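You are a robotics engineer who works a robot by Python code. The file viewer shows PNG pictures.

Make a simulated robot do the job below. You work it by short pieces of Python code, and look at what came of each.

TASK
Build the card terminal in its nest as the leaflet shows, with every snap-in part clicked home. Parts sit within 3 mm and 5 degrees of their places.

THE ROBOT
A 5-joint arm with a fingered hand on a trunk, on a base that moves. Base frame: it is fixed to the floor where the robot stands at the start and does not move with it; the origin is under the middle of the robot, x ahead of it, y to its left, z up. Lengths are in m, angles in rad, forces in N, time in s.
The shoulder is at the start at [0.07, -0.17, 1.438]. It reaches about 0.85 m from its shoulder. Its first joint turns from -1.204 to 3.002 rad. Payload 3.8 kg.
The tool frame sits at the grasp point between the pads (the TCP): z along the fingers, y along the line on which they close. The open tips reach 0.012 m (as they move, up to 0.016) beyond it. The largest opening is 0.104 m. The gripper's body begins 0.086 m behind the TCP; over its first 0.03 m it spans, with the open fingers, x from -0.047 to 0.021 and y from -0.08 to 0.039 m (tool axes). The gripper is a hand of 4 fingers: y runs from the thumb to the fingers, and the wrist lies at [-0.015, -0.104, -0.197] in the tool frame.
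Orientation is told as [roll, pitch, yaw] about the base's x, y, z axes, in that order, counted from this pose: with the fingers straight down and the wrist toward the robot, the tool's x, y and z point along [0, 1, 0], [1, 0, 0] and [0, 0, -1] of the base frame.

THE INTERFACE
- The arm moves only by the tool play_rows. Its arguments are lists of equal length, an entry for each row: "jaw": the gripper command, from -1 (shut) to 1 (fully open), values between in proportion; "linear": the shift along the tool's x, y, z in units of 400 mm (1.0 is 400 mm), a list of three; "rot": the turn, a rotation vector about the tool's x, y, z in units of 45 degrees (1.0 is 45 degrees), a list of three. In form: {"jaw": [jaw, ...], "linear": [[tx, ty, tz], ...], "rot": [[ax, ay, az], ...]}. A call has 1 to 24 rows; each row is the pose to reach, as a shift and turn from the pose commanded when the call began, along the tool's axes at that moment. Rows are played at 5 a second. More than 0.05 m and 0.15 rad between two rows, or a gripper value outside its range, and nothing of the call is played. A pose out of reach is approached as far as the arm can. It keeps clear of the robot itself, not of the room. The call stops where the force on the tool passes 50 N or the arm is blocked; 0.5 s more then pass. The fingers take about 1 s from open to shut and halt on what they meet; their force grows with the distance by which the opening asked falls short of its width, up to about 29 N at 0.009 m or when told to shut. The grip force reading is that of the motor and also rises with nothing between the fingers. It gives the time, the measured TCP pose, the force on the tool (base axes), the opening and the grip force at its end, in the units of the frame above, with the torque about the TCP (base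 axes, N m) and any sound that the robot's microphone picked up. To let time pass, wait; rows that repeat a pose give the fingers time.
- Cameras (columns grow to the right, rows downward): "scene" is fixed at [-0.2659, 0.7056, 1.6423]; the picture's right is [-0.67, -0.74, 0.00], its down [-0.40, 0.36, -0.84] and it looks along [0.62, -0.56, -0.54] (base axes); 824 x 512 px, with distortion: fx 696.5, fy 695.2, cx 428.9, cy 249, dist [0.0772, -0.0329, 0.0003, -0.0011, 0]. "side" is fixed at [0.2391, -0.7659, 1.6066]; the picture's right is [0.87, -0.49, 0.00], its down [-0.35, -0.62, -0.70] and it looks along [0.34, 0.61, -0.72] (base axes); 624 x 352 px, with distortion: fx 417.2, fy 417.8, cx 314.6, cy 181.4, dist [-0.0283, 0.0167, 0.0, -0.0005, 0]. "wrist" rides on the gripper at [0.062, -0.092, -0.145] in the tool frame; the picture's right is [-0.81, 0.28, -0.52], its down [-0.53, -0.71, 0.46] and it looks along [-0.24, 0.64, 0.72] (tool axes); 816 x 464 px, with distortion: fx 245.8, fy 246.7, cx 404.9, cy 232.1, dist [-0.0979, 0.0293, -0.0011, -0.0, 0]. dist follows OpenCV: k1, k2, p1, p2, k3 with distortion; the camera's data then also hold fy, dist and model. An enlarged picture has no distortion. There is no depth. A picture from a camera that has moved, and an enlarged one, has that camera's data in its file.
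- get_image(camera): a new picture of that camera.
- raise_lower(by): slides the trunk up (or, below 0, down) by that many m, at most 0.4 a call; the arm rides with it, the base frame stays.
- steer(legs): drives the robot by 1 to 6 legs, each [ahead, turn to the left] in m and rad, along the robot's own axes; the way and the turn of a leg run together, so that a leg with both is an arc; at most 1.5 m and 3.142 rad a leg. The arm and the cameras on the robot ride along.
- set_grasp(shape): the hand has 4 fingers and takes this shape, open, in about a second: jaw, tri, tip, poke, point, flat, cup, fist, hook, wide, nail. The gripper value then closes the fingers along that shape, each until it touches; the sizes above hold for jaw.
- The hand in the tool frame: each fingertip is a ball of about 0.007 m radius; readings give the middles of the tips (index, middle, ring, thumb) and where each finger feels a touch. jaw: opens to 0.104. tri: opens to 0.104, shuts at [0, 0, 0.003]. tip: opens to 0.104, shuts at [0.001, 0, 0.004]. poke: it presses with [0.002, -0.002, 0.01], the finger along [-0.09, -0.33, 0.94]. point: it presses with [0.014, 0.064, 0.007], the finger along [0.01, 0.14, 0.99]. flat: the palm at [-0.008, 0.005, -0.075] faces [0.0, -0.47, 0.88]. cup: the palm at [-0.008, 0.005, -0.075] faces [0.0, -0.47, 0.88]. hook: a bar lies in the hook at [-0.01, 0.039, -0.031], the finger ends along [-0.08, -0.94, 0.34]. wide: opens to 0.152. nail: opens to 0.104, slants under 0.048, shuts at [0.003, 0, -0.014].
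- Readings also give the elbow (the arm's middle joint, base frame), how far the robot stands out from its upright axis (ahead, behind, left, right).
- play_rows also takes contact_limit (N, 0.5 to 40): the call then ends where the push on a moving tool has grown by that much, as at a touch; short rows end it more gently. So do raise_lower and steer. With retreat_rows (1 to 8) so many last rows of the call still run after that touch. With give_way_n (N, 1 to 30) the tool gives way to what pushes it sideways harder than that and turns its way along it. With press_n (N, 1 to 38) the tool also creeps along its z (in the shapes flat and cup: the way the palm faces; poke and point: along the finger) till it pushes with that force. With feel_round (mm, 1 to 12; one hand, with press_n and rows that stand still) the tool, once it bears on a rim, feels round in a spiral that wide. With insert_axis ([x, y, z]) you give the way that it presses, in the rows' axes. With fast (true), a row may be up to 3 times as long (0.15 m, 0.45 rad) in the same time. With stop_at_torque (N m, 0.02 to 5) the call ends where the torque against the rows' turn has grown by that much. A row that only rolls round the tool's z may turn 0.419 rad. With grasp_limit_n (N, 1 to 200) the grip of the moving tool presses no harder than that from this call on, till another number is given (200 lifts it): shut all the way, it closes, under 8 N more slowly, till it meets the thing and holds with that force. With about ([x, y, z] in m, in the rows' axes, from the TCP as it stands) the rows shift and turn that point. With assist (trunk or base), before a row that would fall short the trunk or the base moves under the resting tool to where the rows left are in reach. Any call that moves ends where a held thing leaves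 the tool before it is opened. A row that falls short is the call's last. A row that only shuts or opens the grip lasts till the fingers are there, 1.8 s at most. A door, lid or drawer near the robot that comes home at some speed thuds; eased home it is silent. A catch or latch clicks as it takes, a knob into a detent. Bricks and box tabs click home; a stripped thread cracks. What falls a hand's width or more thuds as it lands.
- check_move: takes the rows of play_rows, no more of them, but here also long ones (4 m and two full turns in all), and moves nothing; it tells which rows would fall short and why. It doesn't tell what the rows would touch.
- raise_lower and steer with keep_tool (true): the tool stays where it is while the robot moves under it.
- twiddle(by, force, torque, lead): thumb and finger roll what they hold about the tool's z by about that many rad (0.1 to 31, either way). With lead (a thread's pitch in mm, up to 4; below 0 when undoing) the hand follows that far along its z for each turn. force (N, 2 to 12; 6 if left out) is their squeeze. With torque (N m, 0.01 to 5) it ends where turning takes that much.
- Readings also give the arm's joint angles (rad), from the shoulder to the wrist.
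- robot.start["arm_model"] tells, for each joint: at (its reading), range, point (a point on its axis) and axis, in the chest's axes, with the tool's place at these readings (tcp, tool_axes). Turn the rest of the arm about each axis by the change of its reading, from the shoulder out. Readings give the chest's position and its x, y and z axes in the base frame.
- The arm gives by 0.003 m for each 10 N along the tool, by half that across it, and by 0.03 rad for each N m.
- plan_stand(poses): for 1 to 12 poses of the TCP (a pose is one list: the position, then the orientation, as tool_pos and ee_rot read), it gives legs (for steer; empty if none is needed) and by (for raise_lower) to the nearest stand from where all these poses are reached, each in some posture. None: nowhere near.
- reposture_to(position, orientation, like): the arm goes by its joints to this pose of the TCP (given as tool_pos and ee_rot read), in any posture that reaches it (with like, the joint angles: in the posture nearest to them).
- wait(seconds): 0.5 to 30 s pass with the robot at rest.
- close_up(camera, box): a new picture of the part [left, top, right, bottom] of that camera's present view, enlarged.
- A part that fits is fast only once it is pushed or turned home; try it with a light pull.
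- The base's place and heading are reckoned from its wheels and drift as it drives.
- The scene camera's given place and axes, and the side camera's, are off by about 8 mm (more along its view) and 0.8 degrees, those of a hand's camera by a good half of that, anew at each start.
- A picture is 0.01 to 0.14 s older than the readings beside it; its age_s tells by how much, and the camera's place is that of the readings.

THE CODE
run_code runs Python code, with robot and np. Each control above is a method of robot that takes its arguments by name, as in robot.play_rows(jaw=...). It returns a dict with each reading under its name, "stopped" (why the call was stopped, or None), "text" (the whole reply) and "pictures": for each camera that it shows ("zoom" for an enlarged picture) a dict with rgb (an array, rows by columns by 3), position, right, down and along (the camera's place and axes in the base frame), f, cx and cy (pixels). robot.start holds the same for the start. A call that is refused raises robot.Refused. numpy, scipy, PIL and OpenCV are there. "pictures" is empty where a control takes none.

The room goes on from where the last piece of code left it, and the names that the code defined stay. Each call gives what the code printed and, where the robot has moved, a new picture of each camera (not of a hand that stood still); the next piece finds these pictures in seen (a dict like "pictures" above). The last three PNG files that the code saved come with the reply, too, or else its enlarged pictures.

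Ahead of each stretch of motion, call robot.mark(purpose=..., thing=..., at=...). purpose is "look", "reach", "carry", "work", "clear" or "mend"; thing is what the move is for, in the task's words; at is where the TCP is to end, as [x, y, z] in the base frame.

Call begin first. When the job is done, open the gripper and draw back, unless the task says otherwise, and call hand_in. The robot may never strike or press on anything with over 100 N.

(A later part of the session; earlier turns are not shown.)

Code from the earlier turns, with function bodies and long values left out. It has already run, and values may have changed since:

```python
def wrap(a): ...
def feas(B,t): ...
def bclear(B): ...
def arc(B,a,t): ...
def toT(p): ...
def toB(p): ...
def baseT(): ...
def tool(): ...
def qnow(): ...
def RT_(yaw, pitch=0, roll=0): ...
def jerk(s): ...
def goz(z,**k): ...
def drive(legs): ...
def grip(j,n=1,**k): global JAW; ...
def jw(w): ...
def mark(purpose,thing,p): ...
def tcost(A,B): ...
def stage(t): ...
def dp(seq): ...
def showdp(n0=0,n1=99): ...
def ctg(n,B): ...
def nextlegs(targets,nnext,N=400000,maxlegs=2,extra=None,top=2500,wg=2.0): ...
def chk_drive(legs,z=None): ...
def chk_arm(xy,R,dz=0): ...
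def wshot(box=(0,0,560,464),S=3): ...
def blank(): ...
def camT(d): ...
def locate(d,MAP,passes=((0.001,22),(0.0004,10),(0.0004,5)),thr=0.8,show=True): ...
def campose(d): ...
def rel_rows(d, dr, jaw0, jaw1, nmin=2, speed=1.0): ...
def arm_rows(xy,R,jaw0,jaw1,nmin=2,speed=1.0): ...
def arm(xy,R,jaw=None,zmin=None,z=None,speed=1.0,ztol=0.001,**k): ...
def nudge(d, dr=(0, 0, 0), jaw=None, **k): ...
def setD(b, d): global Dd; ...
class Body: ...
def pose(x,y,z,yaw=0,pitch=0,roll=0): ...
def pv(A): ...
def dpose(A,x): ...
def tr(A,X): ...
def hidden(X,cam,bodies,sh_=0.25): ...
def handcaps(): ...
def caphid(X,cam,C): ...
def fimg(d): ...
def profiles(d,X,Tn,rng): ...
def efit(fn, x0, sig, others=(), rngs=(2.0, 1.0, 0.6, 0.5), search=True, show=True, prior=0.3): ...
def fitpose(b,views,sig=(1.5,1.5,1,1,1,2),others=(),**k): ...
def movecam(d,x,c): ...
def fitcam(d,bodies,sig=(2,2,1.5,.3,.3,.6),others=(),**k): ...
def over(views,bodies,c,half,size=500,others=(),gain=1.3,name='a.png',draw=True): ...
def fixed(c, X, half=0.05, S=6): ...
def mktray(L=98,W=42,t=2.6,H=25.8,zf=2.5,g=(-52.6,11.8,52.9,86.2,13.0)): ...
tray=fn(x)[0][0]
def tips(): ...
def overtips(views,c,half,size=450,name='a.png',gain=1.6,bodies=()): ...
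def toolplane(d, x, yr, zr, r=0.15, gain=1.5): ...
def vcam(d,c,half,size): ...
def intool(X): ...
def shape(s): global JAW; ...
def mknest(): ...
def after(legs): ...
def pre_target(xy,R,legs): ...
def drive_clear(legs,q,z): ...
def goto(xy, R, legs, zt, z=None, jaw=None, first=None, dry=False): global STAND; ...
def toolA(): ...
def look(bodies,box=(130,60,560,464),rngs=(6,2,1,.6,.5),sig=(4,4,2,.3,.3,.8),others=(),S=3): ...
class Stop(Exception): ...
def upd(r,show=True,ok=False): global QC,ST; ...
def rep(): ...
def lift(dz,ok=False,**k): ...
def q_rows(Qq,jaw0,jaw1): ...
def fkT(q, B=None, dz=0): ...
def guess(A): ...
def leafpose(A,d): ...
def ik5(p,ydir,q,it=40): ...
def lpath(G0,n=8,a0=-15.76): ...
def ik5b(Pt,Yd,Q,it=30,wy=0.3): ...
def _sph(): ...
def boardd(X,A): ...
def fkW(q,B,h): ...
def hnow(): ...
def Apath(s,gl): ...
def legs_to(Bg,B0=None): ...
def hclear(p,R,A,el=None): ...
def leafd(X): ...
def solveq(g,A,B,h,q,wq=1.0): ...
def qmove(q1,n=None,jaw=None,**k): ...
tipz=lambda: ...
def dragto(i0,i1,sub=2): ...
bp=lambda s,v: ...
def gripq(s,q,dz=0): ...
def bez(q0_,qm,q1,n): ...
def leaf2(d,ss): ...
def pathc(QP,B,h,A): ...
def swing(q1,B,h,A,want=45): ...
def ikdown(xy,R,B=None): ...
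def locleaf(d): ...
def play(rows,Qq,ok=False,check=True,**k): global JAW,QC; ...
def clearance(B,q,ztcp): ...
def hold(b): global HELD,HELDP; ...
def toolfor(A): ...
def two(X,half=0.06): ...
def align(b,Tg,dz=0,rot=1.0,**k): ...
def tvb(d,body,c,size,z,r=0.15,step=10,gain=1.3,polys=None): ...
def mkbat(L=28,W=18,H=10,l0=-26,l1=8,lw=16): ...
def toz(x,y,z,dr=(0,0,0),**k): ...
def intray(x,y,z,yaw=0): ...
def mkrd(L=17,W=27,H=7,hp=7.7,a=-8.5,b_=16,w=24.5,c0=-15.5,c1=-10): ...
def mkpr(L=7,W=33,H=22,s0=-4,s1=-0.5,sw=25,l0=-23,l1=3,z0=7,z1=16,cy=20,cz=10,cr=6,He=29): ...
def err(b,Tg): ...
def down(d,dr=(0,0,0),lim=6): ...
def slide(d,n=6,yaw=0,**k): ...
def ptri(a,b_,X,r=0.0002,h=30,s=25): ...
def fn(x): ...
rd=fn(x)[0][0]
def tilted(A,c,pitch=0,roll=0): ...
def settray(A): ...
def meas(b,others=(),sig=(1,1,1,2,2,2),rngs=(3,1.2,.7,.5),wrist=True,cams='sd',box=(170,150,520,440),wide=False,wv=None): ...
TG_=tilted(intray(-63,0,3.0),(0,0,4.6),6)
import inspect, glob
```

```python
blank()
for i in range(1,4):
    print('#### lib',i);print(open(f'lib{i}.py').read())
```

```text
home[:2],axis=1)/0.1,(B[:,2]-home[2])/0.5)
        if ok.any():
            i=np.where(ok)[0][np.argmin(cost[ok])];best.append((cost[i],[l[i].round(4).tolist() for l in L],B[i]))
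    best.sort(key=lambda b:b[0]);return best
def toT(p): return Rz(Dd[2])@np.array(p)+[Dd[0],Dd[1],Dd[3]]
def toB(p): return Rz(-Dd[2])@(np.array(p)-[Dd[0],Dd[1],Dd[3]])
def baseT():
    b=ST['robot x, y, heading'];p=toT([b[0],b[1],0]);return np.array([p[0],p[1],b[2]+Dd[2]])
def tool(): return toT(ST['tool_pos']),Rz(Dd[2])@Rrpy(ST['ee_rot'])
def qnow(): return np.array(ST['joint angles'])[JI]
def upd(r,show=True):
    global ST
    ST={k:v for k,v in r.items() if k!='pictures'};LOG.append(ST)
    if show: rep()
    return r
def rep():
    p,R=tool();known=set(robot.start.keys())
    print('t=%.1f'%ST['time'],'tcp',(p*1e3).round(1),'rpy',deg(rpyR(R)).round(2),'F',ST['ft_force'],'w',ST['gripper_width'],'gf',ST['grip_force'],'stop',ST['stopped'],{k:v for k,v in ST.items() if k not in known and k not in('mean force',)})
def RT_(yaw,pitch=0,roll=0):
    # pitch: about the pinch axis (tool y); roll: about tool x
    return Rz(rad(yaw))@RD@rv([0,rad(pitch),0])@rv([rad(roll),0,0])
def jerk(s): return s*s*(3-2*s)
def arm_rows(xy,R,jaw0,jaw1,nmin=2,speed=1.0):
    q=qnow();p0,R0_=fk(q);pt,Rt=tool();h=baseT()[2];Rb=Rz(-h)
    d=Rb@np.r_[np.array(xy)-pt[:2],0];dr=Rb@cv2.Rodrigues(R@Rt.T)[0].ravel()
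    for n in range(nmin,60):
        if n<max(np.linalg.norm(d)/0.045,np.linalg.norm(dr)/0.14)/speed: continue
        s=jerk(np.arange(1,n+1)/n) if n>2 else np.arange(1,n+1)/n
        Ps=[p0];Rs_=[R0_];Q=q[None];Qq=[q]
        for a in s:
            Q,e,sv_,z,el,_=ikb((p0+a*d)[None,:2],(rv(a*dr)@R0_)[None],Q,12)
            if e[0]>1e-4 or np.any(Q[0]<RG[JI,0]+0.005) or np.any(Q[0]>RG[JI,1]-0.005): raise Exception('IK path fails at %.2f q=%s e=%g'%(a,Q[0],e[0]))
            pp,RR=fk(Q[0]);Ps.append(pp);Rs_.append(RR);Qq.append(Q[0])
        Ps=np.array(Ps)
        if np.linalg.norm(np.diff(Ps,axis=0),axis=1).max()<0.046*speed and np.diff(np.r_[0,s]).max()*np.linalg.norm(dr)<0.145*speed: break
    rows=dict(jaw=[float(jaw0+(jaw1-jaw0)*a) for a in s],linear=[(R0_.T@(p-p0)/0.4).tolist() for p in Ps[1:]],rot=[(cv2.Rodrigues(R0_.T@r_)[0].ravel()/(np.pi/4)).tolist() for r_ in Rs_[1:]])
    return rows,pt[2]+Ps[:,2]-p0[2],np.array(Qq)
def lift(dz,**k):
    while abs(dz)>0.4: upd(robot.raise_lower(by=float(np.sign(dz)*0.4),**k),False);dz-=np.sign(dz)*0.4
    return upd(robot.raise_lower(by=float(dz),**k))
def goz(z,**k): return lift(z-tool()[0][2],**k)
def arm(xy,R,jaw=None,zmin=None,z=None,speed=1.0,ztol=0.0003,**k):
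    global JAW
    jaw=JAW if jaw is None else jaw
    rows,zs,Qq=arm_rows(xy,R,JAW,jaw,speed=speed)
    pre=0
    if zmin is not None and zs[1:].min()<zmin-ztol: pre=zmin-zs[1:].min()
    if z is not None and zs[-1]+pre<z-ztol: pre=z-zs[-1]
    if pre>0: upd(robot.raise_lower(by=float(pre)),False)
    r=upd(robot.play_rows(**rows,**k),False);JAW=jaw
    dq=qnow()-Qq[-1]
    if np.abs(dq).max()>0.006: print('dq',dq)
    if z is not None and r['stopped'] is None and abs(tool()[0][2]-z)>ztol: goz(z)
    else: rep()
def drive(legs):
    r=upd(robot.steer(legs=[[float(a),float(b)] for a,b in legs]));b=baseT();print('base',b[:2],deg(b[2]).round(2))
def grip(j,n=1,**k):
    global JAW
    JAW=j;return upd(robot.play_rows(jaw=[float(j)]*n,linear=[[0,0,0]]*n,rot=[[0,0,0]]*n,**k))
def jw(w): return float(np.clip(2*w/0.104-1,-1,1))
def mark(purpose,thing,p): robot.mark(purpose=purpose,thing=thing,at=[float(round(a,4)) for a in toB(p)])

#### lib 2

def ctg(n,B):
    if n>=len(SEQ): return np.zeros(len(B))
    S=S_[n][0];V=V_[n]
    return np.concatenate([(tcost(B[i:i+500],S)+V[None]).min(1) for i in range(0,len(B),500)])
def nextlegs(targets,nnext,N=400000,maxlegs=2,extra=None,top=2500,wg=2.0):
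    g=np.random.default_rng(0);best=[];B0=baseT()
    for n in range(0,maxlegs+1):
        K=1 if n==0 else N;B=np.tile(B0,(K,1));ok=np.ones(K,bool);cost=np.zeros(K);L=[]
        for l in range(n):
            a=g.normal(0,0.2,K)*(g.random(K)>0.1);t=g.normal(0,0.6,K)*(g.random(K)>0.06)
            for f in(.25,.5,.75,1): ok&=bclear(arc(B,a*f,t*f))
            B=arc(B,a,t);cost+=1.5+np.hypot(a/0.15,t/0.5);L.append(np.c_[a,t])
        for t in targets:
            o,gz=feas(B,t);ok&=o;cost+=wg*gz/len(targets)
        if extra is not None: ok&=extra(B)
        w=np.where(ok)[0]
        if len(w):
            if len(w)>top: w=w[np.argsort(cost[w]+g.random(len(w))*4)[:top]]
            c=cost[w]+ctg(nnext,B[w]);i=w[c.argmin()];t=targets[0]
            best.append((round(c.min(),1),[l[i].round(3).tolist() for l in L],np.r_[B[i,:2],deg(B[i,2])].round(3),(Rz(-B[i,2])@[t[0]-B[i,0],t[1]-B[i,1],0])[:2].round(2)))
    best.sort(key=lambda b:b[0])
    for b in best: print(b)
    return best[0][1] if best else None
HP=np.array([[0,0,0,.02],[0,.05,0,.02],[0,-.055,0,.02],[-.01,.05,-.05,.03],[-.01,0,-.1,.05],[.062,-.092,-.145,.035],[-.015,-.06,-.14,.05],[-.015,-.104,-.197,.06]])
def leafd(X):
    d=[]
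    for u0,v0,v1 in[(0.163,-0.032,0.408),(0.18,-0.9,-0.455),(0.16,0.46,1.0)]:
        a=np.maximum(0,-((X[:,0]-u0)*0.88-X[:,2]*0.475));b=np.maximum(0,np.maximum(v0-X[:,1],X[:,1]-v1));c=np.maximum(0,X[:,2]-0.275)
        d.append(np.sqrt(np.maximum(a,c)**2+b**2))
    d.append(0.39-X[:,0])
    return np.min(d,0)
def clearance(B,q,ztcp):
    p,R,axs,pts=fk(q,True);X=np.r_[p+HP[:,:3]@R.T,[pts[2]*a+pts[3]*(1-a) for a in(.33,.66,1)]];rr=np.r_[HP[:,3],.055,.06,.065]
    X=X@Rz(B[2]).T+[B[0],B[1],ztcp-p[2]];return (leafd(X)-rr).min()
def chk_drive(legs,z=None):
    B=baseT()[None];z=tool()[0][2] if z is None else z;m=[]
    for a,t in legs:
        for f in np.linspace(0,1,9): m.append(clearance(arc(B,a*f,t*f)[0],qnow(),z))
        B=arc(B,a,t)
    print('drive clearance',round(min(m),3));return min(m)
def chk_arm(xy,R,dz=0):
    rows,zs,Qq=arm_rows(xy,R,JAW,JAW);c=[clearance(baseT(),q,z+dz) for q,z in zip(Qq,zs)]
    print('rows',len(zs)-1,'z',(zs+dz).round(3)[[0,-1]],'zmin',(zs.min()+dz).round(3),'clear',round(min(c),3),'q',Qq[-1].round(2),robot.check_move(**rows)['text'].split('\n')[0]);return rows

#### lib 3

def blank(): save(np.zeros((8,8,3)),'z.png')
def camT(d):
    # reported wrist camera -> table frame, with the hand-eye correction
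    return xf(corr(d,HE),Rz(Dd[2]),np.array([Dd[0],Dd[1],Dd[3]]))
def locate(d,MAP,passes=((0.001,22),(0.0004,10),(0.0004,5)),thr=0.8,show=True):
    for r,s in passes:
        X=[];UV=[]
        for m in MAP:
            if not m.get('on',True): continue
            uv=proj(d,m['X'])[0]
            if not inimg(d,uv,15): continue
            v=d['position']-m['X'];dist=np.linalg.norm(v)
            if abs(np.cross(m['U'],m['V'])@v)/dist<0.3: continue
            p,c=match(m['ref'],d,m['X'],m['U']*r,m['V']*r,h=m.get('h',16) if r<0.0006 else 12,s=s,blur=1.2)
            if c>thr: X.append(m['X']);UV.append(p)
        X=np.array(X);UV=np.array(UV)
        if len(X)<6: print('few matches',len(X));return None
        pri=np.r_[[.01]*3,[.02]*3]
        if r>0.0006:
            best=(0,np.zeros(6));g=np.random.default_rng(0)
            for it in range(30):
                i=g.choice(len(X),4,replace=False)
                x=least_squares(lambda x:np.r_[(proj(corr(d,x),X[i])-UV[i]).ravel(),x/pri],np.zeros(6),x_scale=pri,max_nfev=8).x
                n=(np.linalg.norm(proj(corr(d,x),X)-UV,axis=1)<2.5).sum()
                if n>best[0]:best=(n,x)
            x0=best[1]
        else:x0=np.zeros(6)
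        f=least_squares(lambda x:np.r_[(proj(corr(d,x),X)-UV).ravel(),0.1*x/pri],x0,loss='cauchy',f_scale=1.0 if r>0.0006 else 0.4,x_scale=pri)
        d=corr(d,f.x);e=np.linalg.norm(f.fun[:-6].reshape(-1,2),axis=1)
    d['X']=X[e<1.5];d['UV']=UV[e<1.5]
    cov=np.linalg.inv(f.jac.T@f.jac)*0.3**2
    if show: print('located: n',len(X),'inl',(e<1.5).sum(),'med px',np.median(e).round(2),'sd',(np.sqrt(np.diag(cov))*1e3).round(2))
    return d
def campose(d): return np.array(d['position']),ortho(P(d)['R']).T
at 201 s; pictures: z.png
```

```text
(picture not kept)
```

```python
blank()
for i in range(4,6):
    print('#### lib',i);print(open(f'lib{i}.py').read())
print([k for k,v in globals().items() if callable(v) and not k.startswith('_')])
```

```text
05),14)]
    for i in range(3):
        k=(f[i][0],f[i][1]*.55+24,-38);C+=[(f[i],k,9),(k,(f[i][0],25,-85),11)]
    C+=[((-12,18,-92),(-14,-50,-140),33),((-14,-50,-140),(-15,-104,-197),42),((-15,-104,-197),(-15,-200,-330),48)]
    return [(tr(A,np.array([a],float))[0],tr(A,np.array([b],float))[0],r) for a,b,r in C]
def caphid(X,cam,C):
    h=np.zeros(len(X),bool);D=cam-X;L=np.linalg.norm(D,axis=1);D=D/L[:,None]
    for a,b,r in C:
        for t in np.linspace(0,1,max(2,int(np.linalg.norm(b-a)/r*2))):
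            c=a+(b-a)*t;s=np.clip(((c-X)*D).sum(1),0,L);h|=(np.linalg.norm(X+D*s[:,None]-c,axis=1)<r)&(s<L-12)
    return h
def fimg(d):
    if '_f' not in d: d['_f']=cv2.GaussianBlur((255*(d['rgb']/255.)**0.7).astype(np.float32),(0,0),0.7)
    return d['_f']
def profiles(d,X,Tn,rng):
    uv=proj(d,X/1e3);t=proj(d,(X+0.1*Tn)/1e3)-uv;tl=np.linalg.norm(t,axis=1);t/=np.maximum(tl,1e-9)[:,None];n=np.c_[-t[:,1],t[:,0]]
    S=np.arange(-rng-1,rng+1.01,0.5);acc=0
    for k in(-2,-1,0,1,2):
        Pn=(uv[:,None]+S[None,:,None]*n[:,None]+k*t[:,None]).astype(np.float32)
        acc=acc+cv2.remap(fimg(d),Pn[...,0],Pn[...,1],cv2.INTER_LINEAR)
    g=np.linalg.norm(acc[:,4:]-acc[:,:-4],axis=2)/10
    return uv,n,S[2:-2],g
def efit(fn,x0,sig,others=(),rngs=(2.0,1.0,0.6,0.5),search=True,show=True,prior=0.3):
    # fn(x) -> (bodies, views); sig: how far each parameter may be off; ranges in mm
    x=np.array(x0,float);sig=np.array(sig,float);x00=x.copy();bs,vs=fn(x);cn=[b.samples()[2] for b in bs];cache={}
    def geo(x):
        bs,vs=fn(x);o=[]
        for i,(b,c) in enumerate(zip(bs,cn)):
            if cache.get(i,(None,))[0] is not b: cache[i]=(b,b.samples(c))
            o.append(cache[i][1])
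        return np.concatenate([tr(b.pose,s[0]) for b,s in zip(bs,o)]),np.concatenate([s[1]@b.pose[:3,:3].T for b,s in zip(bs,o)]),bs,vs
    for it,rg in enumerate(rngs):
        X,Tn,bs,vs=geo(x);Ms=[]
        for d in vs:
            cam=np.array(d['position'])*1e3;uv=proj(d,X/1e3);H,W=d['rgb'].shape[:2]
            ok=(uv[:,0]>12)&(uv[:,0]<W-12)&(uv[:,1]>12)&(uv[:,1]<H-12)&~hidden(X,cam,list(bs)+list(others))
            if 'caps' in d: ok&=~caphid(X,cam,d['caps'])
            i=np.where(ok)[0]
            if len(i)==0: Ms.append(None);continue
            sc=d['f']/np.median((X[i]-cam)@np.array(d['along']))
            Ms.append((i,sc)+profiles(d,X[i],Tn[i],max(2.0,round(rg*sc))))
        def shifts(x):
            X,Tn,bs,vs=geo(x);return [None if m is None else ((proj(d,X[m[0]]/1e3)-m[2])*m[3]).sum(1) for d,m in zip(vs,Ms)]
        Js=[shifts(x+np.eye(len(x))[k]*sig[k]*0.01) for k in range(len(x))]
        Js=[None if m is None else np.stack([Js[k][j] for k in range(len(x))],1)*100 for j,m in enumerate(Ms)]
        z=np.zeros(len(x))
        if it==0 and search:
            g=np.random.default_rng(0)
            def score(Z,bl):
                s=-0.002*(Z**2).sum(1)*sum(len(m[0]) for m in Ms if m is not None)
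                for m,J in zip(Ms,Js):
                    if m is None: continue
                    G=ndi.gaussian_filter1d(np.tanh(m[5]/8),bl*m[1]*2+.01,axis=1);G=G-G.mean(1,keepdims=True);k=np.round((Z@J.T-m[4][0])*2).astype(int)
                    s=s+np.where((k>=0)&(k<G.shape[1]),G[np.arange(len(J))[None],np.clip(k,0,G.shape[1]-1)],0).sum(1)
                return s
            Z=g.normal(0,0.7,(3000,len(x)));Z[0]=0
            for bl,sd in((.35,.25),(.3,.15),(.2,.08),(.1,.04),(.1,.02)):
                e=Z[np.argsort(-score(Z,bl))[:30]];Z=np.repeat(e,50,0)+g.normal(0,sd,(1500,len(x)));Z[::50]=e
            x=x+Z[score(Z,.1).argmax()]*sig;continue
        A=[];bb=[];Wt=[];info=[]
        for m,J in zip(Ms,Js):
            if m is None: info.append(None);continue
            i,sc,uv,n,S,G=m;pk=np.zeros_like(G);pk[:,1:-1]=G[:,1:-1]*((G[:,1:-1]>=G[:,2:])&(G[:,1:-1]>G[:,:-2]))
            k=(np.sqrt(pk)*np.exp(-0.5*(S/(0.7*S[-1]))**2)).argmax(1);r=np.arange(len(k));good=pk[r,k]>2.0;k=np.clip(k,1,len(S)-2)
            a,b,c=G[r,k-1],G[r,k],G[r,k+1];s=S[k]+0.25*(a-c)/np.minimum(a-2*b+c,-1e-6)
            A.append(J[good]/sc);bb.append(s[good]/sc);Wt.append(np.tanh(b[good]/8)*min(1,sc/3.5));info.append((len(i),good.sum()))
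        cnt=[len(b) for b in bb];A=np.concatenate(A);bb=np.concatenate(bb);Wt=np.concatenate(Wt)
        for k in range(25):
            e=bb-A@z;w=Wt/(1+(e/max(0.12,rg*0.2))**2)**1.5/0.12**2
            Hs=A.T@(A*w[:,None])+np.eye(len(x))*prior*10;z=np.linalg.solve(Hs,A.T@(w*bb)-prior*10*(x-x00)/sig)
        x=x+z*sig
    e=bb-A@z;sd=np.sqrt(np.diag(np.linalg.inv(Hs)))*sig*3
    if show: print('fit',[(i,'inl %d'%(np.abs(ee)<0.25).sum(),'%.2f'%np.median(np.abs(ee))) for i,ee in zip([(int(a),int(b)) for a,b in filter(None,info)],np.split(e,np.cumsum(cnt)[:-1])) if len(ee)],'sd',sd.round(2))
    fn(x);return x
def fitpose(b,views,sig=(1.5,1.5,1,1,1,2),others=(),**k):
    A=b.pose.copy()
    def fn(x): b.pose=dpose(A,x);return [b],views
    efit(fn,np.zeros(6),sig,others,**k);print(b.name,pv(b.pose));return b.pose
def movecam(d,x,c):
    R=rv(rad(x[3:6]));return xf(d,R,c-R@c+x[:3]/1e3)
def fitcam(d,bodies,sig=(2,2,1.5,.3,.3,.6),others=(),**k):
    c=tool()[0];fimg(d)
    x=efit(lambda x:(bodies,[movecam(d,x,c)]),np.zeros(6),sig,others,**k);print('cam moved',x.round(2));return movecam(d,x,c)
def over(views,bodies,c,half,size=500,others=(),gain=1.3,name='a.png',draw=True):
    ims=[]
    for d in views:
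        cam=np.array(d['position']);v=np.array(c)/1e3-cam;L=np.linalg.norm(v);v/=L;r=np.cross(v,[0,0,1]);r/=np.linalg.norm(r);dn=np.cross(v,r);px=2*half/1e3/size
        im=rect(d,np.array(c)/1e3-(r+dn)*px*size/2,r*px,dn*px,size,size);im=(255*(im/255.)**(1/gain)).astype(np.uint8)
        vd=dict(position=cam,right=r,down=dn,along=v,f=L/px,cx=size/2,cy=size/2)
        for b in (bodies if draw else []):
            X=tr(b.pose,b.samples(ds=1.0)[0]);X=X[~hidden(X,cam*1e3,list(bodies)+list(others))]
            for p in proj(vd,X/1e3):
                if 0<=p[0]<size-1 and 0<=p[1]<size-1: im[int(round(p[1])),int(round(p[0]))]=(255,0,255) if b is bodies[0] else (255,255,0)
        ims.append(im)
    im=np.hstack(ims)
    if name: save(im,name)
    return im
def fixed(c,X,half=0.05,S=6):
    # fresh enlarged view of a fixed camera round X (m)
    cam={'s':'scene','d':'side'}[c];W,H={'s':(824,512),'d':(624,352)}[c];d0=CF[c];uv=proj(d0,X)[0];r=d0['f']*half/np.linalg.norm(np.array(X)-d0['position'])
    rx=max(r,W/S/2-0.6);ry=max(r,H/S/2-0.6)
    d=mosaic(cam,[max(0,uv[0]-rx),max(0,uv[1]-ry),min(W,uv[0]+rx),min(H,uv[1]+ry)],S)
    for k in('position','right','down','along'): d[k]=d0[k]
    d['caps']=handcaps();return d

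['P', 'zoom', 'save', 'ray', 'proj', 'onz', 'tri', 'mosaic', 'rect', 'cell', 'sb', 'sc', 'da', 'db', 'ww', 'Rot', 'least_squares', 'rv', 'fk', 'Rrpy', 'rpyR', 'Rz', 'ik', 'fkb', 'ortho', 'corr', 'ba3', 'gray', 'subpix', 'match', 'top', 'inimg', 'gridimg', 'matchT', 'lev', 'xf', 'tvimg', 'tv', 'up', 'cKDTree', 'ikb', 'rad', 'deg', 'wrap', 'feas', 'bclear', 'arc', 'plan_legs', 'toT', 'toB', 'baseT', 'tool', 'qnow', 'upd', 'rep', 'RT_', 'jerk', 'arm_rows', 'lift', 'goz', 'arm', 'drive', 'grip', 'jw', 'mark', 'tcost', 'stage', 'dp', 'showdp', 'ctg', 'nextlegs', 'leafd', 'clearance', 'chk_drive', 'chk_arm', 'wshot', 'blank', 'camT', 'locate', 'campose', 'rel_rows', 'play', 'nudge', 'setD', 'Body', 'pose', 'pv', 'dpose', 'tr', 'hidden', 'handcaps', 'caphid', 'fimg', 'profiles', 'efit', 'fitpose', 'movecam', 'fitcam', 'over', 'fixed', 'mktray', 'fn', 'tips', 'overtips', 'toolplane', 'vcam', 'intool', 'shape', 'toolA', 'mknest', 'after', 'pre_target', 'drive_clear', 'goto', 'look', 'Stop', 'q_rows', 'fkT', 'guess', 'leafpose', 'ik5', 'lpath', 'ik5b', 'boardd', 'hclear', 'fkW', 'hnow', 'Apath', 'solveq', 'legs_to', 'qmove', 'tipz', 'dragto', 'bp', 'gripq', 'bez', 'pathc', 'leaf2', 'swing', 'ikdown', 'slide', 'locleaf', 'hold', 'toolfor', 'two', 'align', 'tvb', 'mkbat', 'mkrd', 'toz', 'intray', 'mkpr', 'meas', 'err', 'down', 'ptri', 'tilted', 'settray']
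at 201 s; pictures: z.png
```

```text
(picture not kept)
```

```python
blank()
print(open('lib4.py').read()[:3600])
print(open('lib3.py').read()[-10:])
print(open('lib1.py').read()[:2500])
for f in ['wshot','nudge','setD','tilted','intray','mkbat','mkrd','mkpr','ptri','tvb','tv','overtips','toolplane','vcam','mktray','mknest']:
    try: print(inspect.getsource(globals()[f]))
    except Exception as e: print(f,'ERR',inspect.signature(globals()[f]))
```

```text
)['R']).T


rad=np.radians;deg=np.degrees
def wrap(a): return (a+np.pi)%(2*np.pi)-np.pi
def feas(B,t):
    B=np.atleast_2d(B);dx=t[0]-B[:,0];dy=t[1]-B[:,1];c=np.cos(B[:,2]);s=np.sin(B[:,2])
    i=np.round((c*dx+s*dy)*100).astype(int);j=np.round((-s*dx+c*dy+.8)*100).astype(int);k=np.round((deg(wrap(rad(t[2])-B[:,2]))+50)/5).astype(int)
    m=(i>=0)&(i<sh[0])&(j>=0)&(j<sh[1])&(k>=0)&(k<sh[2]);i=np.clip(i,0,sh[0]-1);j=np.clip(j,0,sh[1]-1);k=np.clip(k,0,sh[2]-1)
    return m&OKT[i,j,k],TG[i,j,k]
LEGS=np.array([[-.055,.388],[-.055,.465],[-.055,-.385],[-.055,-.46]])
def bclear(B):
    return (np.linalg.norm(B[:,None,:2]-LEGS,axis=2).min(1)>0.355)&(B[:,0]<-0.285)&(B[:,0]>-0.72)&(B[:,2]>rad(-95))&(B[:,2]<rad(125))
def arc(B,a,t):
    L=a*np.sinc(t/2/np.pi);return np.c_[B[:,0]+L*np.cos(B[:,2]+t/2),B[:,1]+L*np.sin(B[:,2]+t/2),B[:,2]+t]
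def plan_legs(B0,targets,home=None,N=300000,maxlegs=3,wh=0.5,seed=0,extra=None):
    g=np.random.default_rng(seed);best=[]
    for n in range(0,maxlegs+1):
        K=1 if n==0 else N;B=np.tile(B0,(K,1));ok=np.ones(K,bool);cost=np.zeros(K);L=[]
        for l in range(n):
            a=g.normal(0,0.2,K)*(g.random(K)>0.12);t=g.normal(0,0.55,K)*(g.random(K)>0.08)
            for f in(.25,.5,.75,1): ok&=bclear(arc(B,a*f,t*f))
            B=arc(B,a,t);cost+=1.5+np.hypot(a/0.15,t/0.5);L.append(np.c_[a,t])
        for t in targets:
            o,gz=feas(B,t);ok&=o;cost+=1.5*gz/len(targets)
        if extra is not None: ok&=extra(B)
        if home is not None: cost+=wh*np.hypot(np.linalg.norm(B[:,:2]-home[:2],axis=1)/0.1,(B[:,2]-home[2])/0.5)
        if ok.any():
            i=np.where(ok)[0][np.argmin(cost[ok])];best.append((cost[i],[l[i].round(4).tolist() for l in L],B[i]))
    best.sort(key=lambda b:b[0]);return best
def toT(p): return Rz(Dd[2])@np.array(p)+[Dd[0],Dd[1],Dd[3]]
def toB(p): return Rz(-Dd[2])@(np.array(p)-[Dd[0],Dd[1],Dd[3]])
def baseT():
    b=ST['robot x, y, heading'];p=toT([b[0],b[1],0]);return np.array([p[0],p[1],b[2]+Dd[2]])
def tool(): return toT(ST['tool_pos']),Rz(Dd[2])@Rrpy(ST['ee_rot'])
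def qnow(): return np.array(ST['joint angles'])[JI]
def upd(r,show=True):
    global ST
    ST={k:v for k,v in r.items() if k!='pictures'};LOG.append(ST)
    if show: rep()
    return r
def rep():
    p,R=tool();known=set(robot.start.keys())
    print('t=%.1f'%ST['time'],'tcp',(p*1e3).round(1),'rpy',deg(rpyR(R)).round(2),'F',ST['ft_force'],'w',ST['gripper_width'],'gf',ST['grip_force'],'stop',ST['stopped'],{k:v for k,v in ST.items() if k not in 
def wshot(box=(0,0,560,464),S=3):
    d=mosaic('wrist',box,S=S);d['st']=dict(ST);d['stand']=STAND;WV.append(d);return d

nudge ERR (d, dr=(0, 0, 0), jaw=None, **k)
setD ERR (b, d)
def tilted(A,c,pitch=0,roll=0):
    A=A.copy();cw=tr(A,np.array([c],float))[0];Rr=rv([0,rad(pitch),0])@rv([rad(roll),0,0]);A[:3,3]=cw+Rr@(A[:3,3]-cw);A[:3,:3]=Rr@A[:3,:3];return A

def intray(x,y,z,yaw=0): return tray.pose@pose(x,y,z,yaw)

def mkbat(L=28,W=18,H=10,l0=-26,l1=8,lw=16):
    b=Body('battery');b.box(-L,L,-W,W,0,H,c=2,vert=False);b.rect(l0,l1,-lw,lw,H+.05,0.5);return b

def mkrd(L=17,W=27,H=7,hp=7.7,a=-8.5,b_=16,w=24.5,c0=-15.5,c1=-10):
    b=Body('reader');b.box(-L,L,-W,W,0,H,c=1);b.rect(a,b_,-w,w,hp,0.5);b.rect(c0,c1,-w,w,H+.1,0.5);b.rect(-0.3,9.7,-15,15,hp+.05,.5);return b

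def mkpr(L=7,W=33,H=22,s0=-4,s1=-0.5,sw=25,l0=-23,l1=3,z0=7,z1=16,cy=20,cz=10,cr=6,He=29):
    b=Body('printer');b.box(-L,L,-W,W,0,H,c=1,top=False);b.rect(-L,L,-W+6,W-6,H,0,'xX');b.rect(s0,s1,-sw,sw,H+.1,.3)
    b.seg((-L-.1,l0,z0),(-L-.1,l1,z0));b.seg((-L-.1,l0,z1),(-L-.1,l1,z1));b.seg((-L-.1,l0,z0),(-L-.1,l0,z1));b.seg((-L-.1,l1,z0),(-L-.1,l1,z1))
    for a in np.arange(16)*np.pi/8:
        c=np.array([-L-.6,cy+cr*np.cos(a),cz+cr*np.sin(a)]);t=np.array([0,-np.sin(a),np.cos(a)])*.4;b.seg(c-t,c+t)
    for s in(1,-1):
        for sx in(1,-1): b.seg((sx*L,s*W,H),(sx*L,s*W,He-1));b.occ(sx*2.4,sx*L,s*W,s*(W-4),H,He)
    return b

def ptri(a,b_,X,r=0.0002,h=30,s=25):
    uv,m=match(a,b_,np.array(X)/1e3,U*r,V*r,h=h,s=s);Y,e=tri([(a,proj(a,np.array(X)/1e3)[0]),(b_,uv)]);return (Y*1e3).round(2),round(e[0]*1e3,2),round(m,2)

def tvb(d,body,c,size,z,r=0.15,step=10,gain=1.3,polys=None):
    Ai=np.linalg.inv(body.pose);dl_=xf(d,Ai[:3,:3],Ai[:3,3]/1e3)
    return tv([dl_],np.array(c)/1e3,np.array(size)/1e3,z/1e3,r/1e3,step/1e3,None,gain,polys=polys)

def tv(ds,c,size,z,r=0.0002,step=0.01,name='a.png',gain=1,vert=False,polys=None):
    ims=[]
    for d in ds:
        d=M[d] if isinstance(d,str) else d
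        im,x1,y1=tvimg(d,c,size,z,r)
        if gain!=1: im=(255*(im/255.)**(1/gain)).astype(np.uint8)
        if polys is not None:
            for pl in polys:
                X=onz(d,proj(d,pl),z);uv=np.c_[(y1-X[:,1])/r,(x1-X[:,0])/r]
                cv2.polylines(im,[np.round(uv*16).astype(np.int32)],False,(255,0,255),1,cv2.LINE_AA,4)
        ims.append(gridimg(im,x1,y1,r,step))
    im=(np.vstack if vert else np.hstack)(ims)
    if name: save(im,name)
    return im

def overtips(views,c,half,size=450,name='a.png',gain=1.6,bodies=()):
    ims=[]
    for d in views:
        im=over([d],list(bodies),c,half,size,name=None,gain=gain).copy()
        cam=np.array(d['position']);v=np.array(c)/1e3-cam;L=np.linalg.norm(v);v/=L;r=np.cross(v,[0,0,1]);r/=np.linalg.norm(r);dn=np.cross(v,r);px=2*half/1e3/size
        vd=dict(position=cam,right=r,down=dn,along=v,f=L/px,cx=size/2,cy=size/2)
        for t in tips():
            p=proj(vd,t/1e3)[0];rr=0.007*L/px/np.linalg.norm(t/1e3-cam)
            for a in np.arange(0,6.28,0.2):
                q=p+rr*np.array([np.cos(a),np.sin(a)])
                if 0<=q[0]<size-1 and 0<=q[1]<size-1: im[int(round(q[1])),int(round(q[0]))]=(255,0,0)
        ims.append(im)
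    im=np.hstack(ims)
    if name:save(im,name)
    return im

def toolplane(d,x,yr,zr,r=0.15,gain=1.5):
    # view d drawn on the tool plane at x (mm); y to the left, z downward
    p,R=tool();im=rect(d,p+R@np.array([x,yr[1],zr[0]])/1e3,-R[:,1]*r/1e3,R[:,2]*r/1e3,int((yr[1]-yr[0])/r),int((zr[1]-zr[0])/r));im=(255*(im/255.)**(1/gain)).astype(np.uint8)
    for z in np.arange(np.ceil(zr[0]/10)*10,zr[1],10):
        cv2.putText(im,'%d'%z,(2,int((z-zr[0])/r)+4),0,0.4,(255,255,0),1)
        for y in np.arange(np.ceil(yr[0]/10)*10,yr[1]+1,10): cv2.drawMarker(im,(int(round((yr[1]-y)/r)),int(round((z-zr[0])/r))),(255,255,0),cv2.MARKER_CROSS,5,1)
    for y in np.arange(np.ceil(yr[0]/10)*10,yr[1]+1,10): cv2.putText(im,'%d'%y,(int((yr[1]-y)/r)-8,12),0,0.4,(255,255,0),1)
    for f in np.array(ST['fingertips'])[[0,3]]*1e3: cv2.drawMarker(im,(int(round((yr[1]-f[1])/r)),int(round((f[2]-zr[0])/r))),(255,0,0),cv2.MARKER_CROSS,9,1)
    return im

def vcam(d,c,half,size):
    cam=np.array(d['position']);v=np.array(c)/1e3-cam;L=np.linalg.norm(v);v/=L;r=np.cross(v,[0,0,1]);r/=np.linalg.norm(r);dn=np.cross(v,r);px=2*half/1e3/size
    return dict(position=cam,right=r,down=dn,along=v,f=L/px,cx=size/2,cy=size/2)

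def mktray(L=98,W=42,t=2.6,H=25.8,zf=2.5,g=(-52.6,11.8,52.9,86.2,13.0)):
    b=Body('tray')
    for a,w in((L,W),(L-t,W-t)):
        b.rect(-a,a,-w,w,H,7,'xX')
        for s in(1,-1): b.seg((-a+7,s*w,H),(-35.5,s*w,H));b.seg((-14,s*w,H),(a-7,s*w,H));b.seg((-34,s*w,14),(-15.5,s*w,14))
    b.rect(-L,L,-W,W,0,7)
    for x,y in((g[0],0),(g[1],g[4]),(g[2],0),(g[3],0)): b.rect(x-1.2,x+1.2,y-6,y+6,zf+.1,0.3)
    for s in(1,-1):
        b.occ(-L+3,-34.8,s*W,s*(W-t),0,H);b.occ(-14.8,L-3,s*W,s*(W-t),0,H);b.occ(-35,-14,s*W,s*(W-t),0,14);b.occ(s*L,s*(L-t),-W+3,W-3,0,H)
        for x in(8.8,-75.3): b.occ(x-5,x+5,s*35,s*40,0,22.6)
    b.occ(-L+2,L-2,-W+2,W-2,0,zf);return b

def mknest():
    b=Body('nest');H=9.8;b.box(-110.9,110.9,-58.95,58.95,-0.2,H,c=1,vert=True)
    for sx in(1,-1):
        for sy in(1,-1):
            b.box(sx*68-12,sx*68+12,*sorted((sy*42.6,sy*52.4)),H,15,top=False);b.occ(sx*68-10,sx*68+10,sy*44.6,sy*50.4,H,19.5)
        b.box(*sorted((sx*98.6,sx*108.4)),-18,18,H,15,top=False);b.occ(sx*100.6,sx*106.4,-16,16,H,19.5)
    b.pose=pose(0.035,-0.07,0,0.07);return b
at 201 s; pictures: z.png
```

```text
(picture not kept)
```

```python
blank()
s=open('lib5.py').read();i=s.find('class Body');print(s[:i+2600] if i>=0 else s[:3000])
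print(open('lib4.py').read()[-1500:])
vs=meas(rd,cams='d');print(err(rd,TG_));over(vs,[rd,tray],rd.pose[:3,3],45,size=600);rep();print(tips().round(1))
```

```text
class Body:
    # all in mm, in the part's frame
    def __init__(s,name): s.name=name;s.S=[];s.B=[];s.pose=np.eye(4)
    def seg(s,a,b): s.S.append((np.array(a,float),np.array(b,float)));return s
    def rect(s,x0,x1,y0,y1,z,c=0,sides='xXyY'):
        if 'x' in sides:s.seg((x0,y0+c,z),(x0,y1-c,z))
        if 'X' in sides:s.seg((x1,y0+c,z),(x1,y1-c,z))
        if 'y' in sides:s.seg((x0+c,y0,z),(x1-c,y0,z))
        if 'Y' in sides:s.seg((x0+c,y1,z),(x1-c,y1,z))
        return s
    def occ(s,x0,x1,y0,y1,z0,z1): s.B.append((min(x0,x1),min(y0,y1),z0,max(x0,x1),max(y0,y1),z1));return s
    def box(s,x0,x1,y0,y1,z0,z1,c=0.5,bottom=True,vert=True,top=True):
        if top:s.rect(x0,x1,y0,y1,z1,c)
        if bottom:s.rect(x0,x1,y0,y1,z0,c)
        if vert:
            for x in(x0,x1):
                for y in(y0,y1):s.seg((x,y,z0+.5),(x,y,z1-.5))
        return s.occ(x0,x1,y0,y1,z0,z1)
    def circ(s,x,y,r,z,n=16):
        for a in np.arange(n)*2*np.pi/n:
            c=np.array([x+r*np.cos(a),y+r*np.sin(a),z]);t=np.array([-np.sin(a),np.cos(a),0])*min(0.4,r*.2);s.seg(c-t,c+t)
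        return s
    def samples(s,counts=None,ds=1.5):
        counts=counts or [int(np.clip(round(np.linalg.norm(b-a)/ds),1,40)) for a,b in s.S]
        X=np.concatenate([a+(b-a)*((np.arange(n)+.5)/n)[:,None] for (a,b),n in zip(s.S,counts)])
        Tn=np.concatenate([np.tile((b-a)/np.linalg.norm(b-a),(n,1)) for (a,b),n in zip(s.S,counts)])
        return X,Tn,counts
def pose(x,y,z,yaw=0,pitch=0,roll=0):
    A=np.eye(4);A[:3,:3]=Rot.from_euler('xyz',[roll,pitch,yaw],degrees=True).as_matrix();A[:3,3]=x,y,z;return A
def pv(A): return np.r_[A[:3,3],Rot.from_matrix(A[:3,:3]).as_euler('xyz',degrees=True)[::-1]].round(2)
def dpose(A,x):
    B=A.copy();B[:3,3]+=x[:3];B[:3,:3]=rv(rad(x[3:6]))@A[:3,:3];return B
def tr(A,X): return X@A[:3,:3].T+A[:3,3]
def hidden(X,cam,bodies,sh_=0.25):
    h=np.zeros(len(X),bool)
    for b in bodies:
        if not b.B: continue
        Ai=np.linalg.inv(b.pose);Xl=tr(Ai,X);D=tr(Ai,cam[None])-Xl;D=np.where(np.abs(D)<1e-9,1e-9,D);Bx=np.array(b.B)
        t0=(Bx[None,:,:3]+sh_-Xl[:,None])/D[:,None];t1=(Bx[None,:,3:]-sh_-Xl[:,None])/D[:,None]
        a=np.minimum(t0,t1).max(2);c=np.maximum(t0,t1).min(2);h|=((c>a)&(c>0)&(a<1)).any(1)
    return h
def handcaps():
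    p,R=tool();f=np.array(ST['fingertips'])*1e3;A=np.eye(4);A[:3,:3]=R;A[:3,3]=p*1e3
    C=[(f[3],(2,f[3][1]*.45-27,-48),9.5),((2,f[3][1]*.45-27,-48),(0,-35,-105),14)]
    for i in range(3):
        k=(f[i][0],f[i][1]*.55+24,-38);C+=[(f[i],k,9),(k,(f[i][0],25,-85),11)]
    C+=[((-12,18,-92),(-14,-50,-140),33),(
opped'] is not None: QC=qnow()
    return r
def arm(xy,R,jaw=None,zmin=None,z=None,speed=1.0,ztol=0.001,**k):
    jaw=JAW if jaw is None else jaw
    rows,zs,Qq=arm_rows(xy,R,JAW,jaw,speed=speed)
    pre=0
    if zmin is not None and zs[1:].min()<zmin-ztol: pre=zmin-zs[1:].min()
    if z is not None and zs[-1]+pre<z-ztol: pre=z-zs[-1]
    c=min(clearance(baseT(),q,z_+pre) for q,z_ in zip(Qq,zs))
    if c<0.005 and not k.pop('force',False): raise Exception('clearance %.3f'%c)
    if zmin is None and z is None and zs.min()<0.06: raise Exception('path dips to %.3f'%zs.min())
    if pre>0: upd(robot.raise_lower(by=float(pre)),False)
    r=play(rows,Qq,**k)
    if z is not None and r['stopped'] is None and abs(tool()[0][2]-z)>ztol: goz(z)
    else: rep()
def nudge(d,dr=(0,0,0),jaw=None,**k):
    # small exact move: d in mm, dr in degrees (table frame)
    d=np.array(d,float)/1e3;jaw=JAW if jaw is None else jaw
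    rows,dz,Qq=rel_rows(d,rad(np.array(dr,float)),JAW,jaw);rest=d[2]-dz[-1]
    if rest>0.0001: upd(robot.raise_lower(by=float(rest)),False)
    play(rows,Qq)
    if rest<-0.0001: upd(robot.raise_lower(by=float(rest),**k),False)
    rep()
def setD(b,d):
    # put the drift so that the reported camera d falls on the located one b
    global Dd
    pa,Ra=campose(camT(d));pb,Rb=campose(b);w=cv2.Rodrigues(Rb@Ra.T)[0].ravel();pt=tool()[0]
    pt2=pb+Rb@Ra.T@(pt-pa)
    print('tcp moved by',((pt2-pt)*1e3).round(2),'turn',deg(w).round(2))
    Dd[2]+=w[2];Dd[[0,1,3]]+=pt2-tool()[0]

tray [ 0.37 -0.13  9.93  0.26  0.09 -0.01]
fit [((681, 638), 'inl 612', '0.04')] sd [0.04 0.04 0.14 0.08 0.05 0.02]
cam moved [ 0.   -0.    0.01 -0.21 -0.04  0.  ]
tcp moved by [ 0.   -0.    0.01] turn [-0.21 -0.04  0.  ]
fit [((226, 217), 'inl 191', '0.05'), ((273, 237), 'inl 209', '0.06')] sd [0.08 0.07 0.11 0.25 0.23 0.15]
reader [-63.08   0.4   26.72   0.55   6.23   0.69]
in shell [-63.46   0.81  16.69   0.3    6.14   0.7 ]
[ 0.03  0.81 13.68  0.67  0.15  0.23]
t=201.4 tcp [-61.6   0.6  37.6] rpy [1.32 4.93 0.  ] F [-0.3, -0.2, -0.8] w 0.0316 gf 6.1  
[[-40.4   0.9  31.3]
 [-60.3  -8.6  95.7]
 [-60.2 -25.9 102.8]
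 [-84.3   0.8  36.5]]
at 201 s; pictures: z.png, a.png
```

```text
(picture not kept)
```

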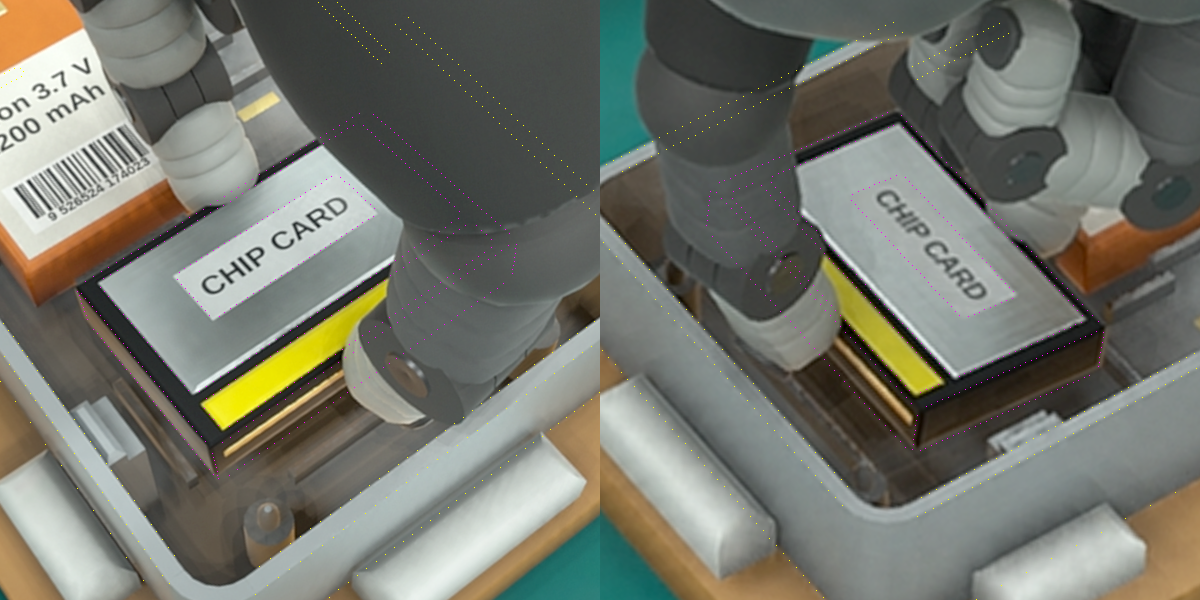

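```python
blank()
mark('carry','card reader',np.array([-0.0616,-0.0002,0.028]))
down([0,-0.8,-9],lim=2)
vs=meas(rd,cams='d',sig=(1,1,4,2,2,2),rngs=(8,3,1.2,.7,.5));print(err(rd,TG_));over(vs,[rd,tray],rd.pose[:3,3],45,size=600);print(tips().round(1))
```

```text
t=203.7 tcp [-59.6  -0.8  29.9] rpy [1.32 4.93 0.  ] F [-0.6, -0.9, 1.5] w 0.031 gf 5.8 the force on the tool changed by as much as was asked; the commanded pose is now the measured one 
tray [ 0.43  0.14  9.93  0.32  0.08 -0.02]
fit [((639, 617), 'inl 540', '0.08')] sd [0.05 0.03 0.18 0.1  0.06 0.03]
cam moved [-0.68  0.57 -0.16 -0.15  0.07  0.05]
tcp moved by [-0.68  0.57 -0.16] turn [-0.15  0.07  0.05]
fit [((219, 204), 'inl 193', '0.06'), ((246, 205), 'inl 179', '0.06')] sd [0.08 0.07 0.12 0.24 0.23 0.15]
reader [-63.18  -0.98  17.78   0.04   6.03  -0.08]
in shell [-63.62  -0.77   7.77  -0.27   5.95  -0.06]
[-0.07 -0.57  4.74 -0.09 -0.05 -0.2 ]
[[-39.2   0.1  23.4]
 [-59.   -9.5  87.9]
 [-58.9 -26.7  94.9]
 [-83.1  -0.1  28.6]]
at 204 s; pictures: scene, wrist, side, z.png, a.png
```

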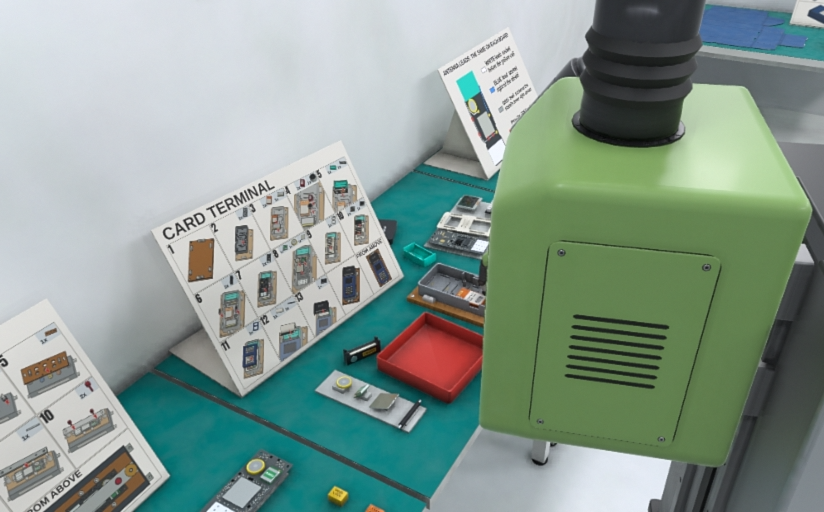

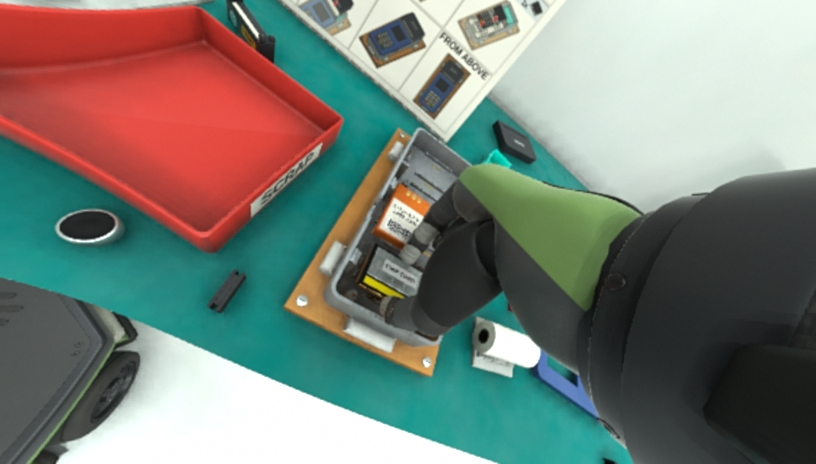

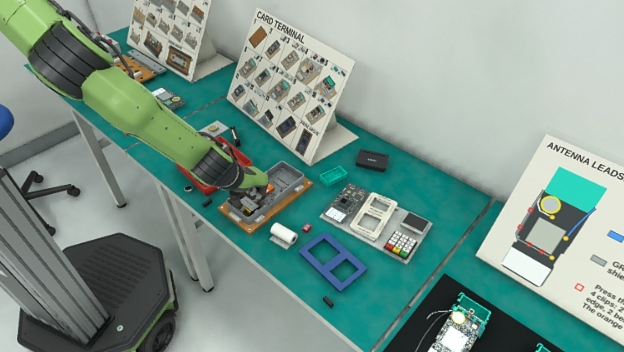

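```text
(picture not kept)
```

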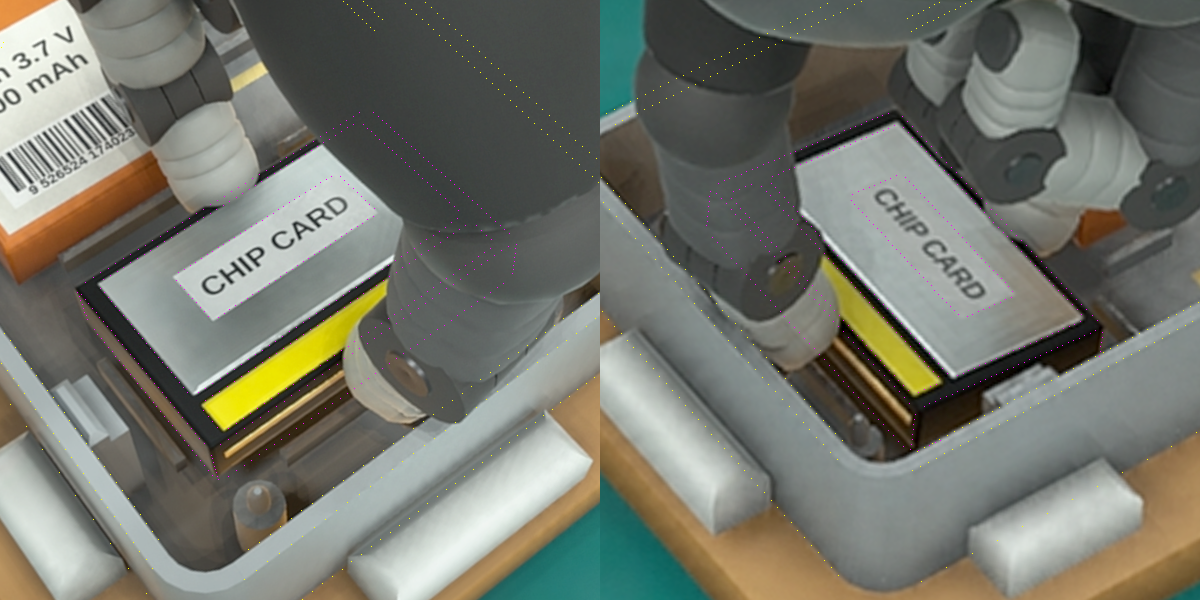

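```python
blank()
mark('clear','card reader',np.array([-0.061,0,0.043]))
grip(jw(0.0355),2);hold(None)
lift(0.012)
rd.pose=intray(-63,-0.2,4.0)
vs=meas(rd,cams='d',sig=(1,1,2,4,4,2),rngs=(5,3,1.2,.7,.5));over(vs,[rd,tray],rd.pose[:3,3],45,size=600);print(tips().round(1))
```

```text
>> ['heard: pop']
t=205.0 tcp [-60.5  -0.2  30.1] rpy [ 1.26  4.93 -0.06] F [-0.4, -0.4, 2.0] w 0.033 gf 0.0  {'mean force': [0.21, 0.15, 1.68], 'heard': 'pop'}
t=206.0 tcp [-62.5  -0.4  41.9] rpy [ 1.38  4.93 -0.06] F [-1.0, -0.7, 0.4] w 0.0366 gf 0.1  
tray [ 0.53  0.37  9.93  0.16  0.1  -0.01]
fit [((672, 630), 'inl 592', '0.04')] sd [0.04 0.04 0.16 0.08 0.05 0.03]
cam moved [-0.25 -1.43 -0.49 -0.08 -0.11 -0.05]
tcp moved by [-0.25 -1.43 -0.49] turn [-0.08 -0.11 -0.05]
fit [((267, 258), 'inl 221', '0.09'), ((284, 255), 'inl 179', '0.07')] sd [0.08 0.07 0.12 0.25 0.29 0.16]
reader [-63.38   0.58  13.02   0.04   0.67  -0.19]
in shell [-63.92   0.4    2.98  -0.12   0.57  -0.18]
[[-37.3  -0.6  34.3]
 [-61.5 -11.1  99.5]
 [-61.4 -28.4 106.5]
 [-88.9  -1.3  40.7]]
at 206 s; pictures: scene, wrist, side, z.png, a.png
```

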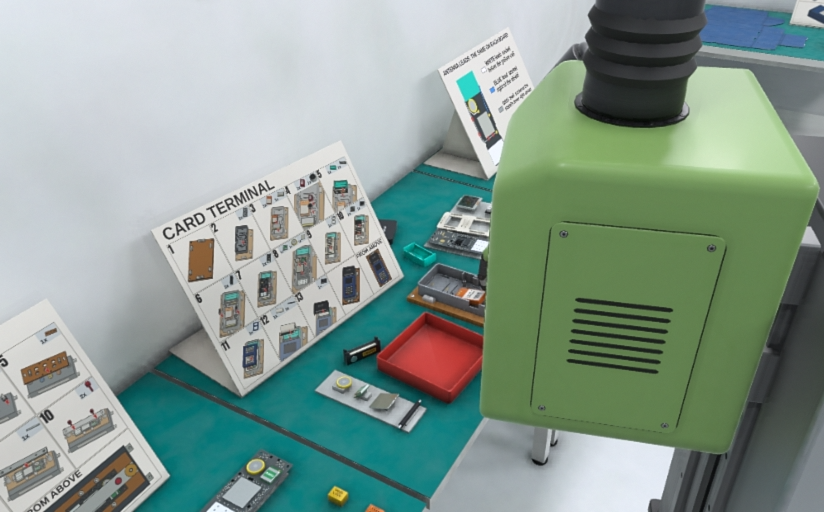

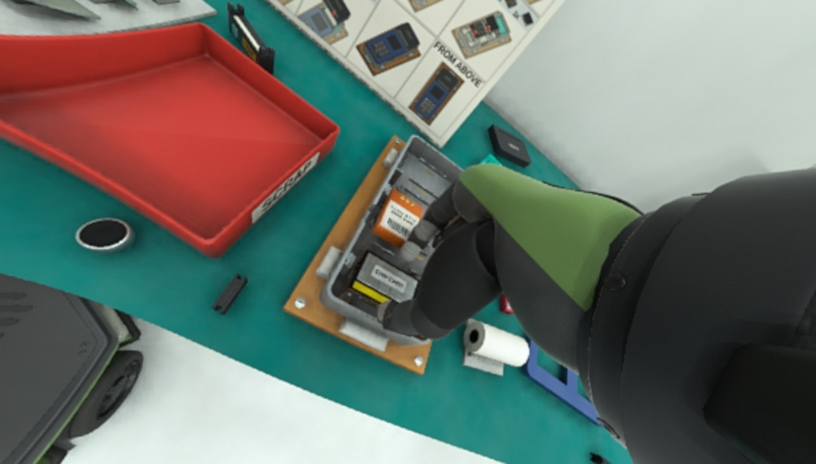

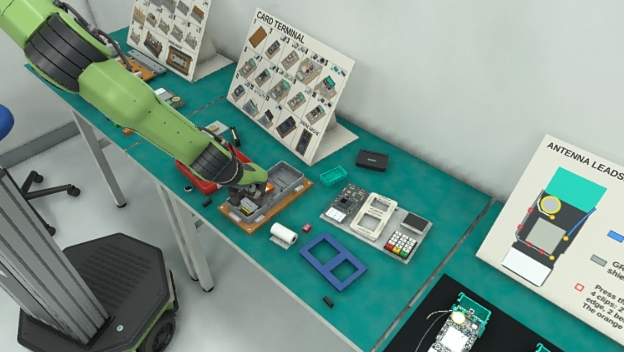

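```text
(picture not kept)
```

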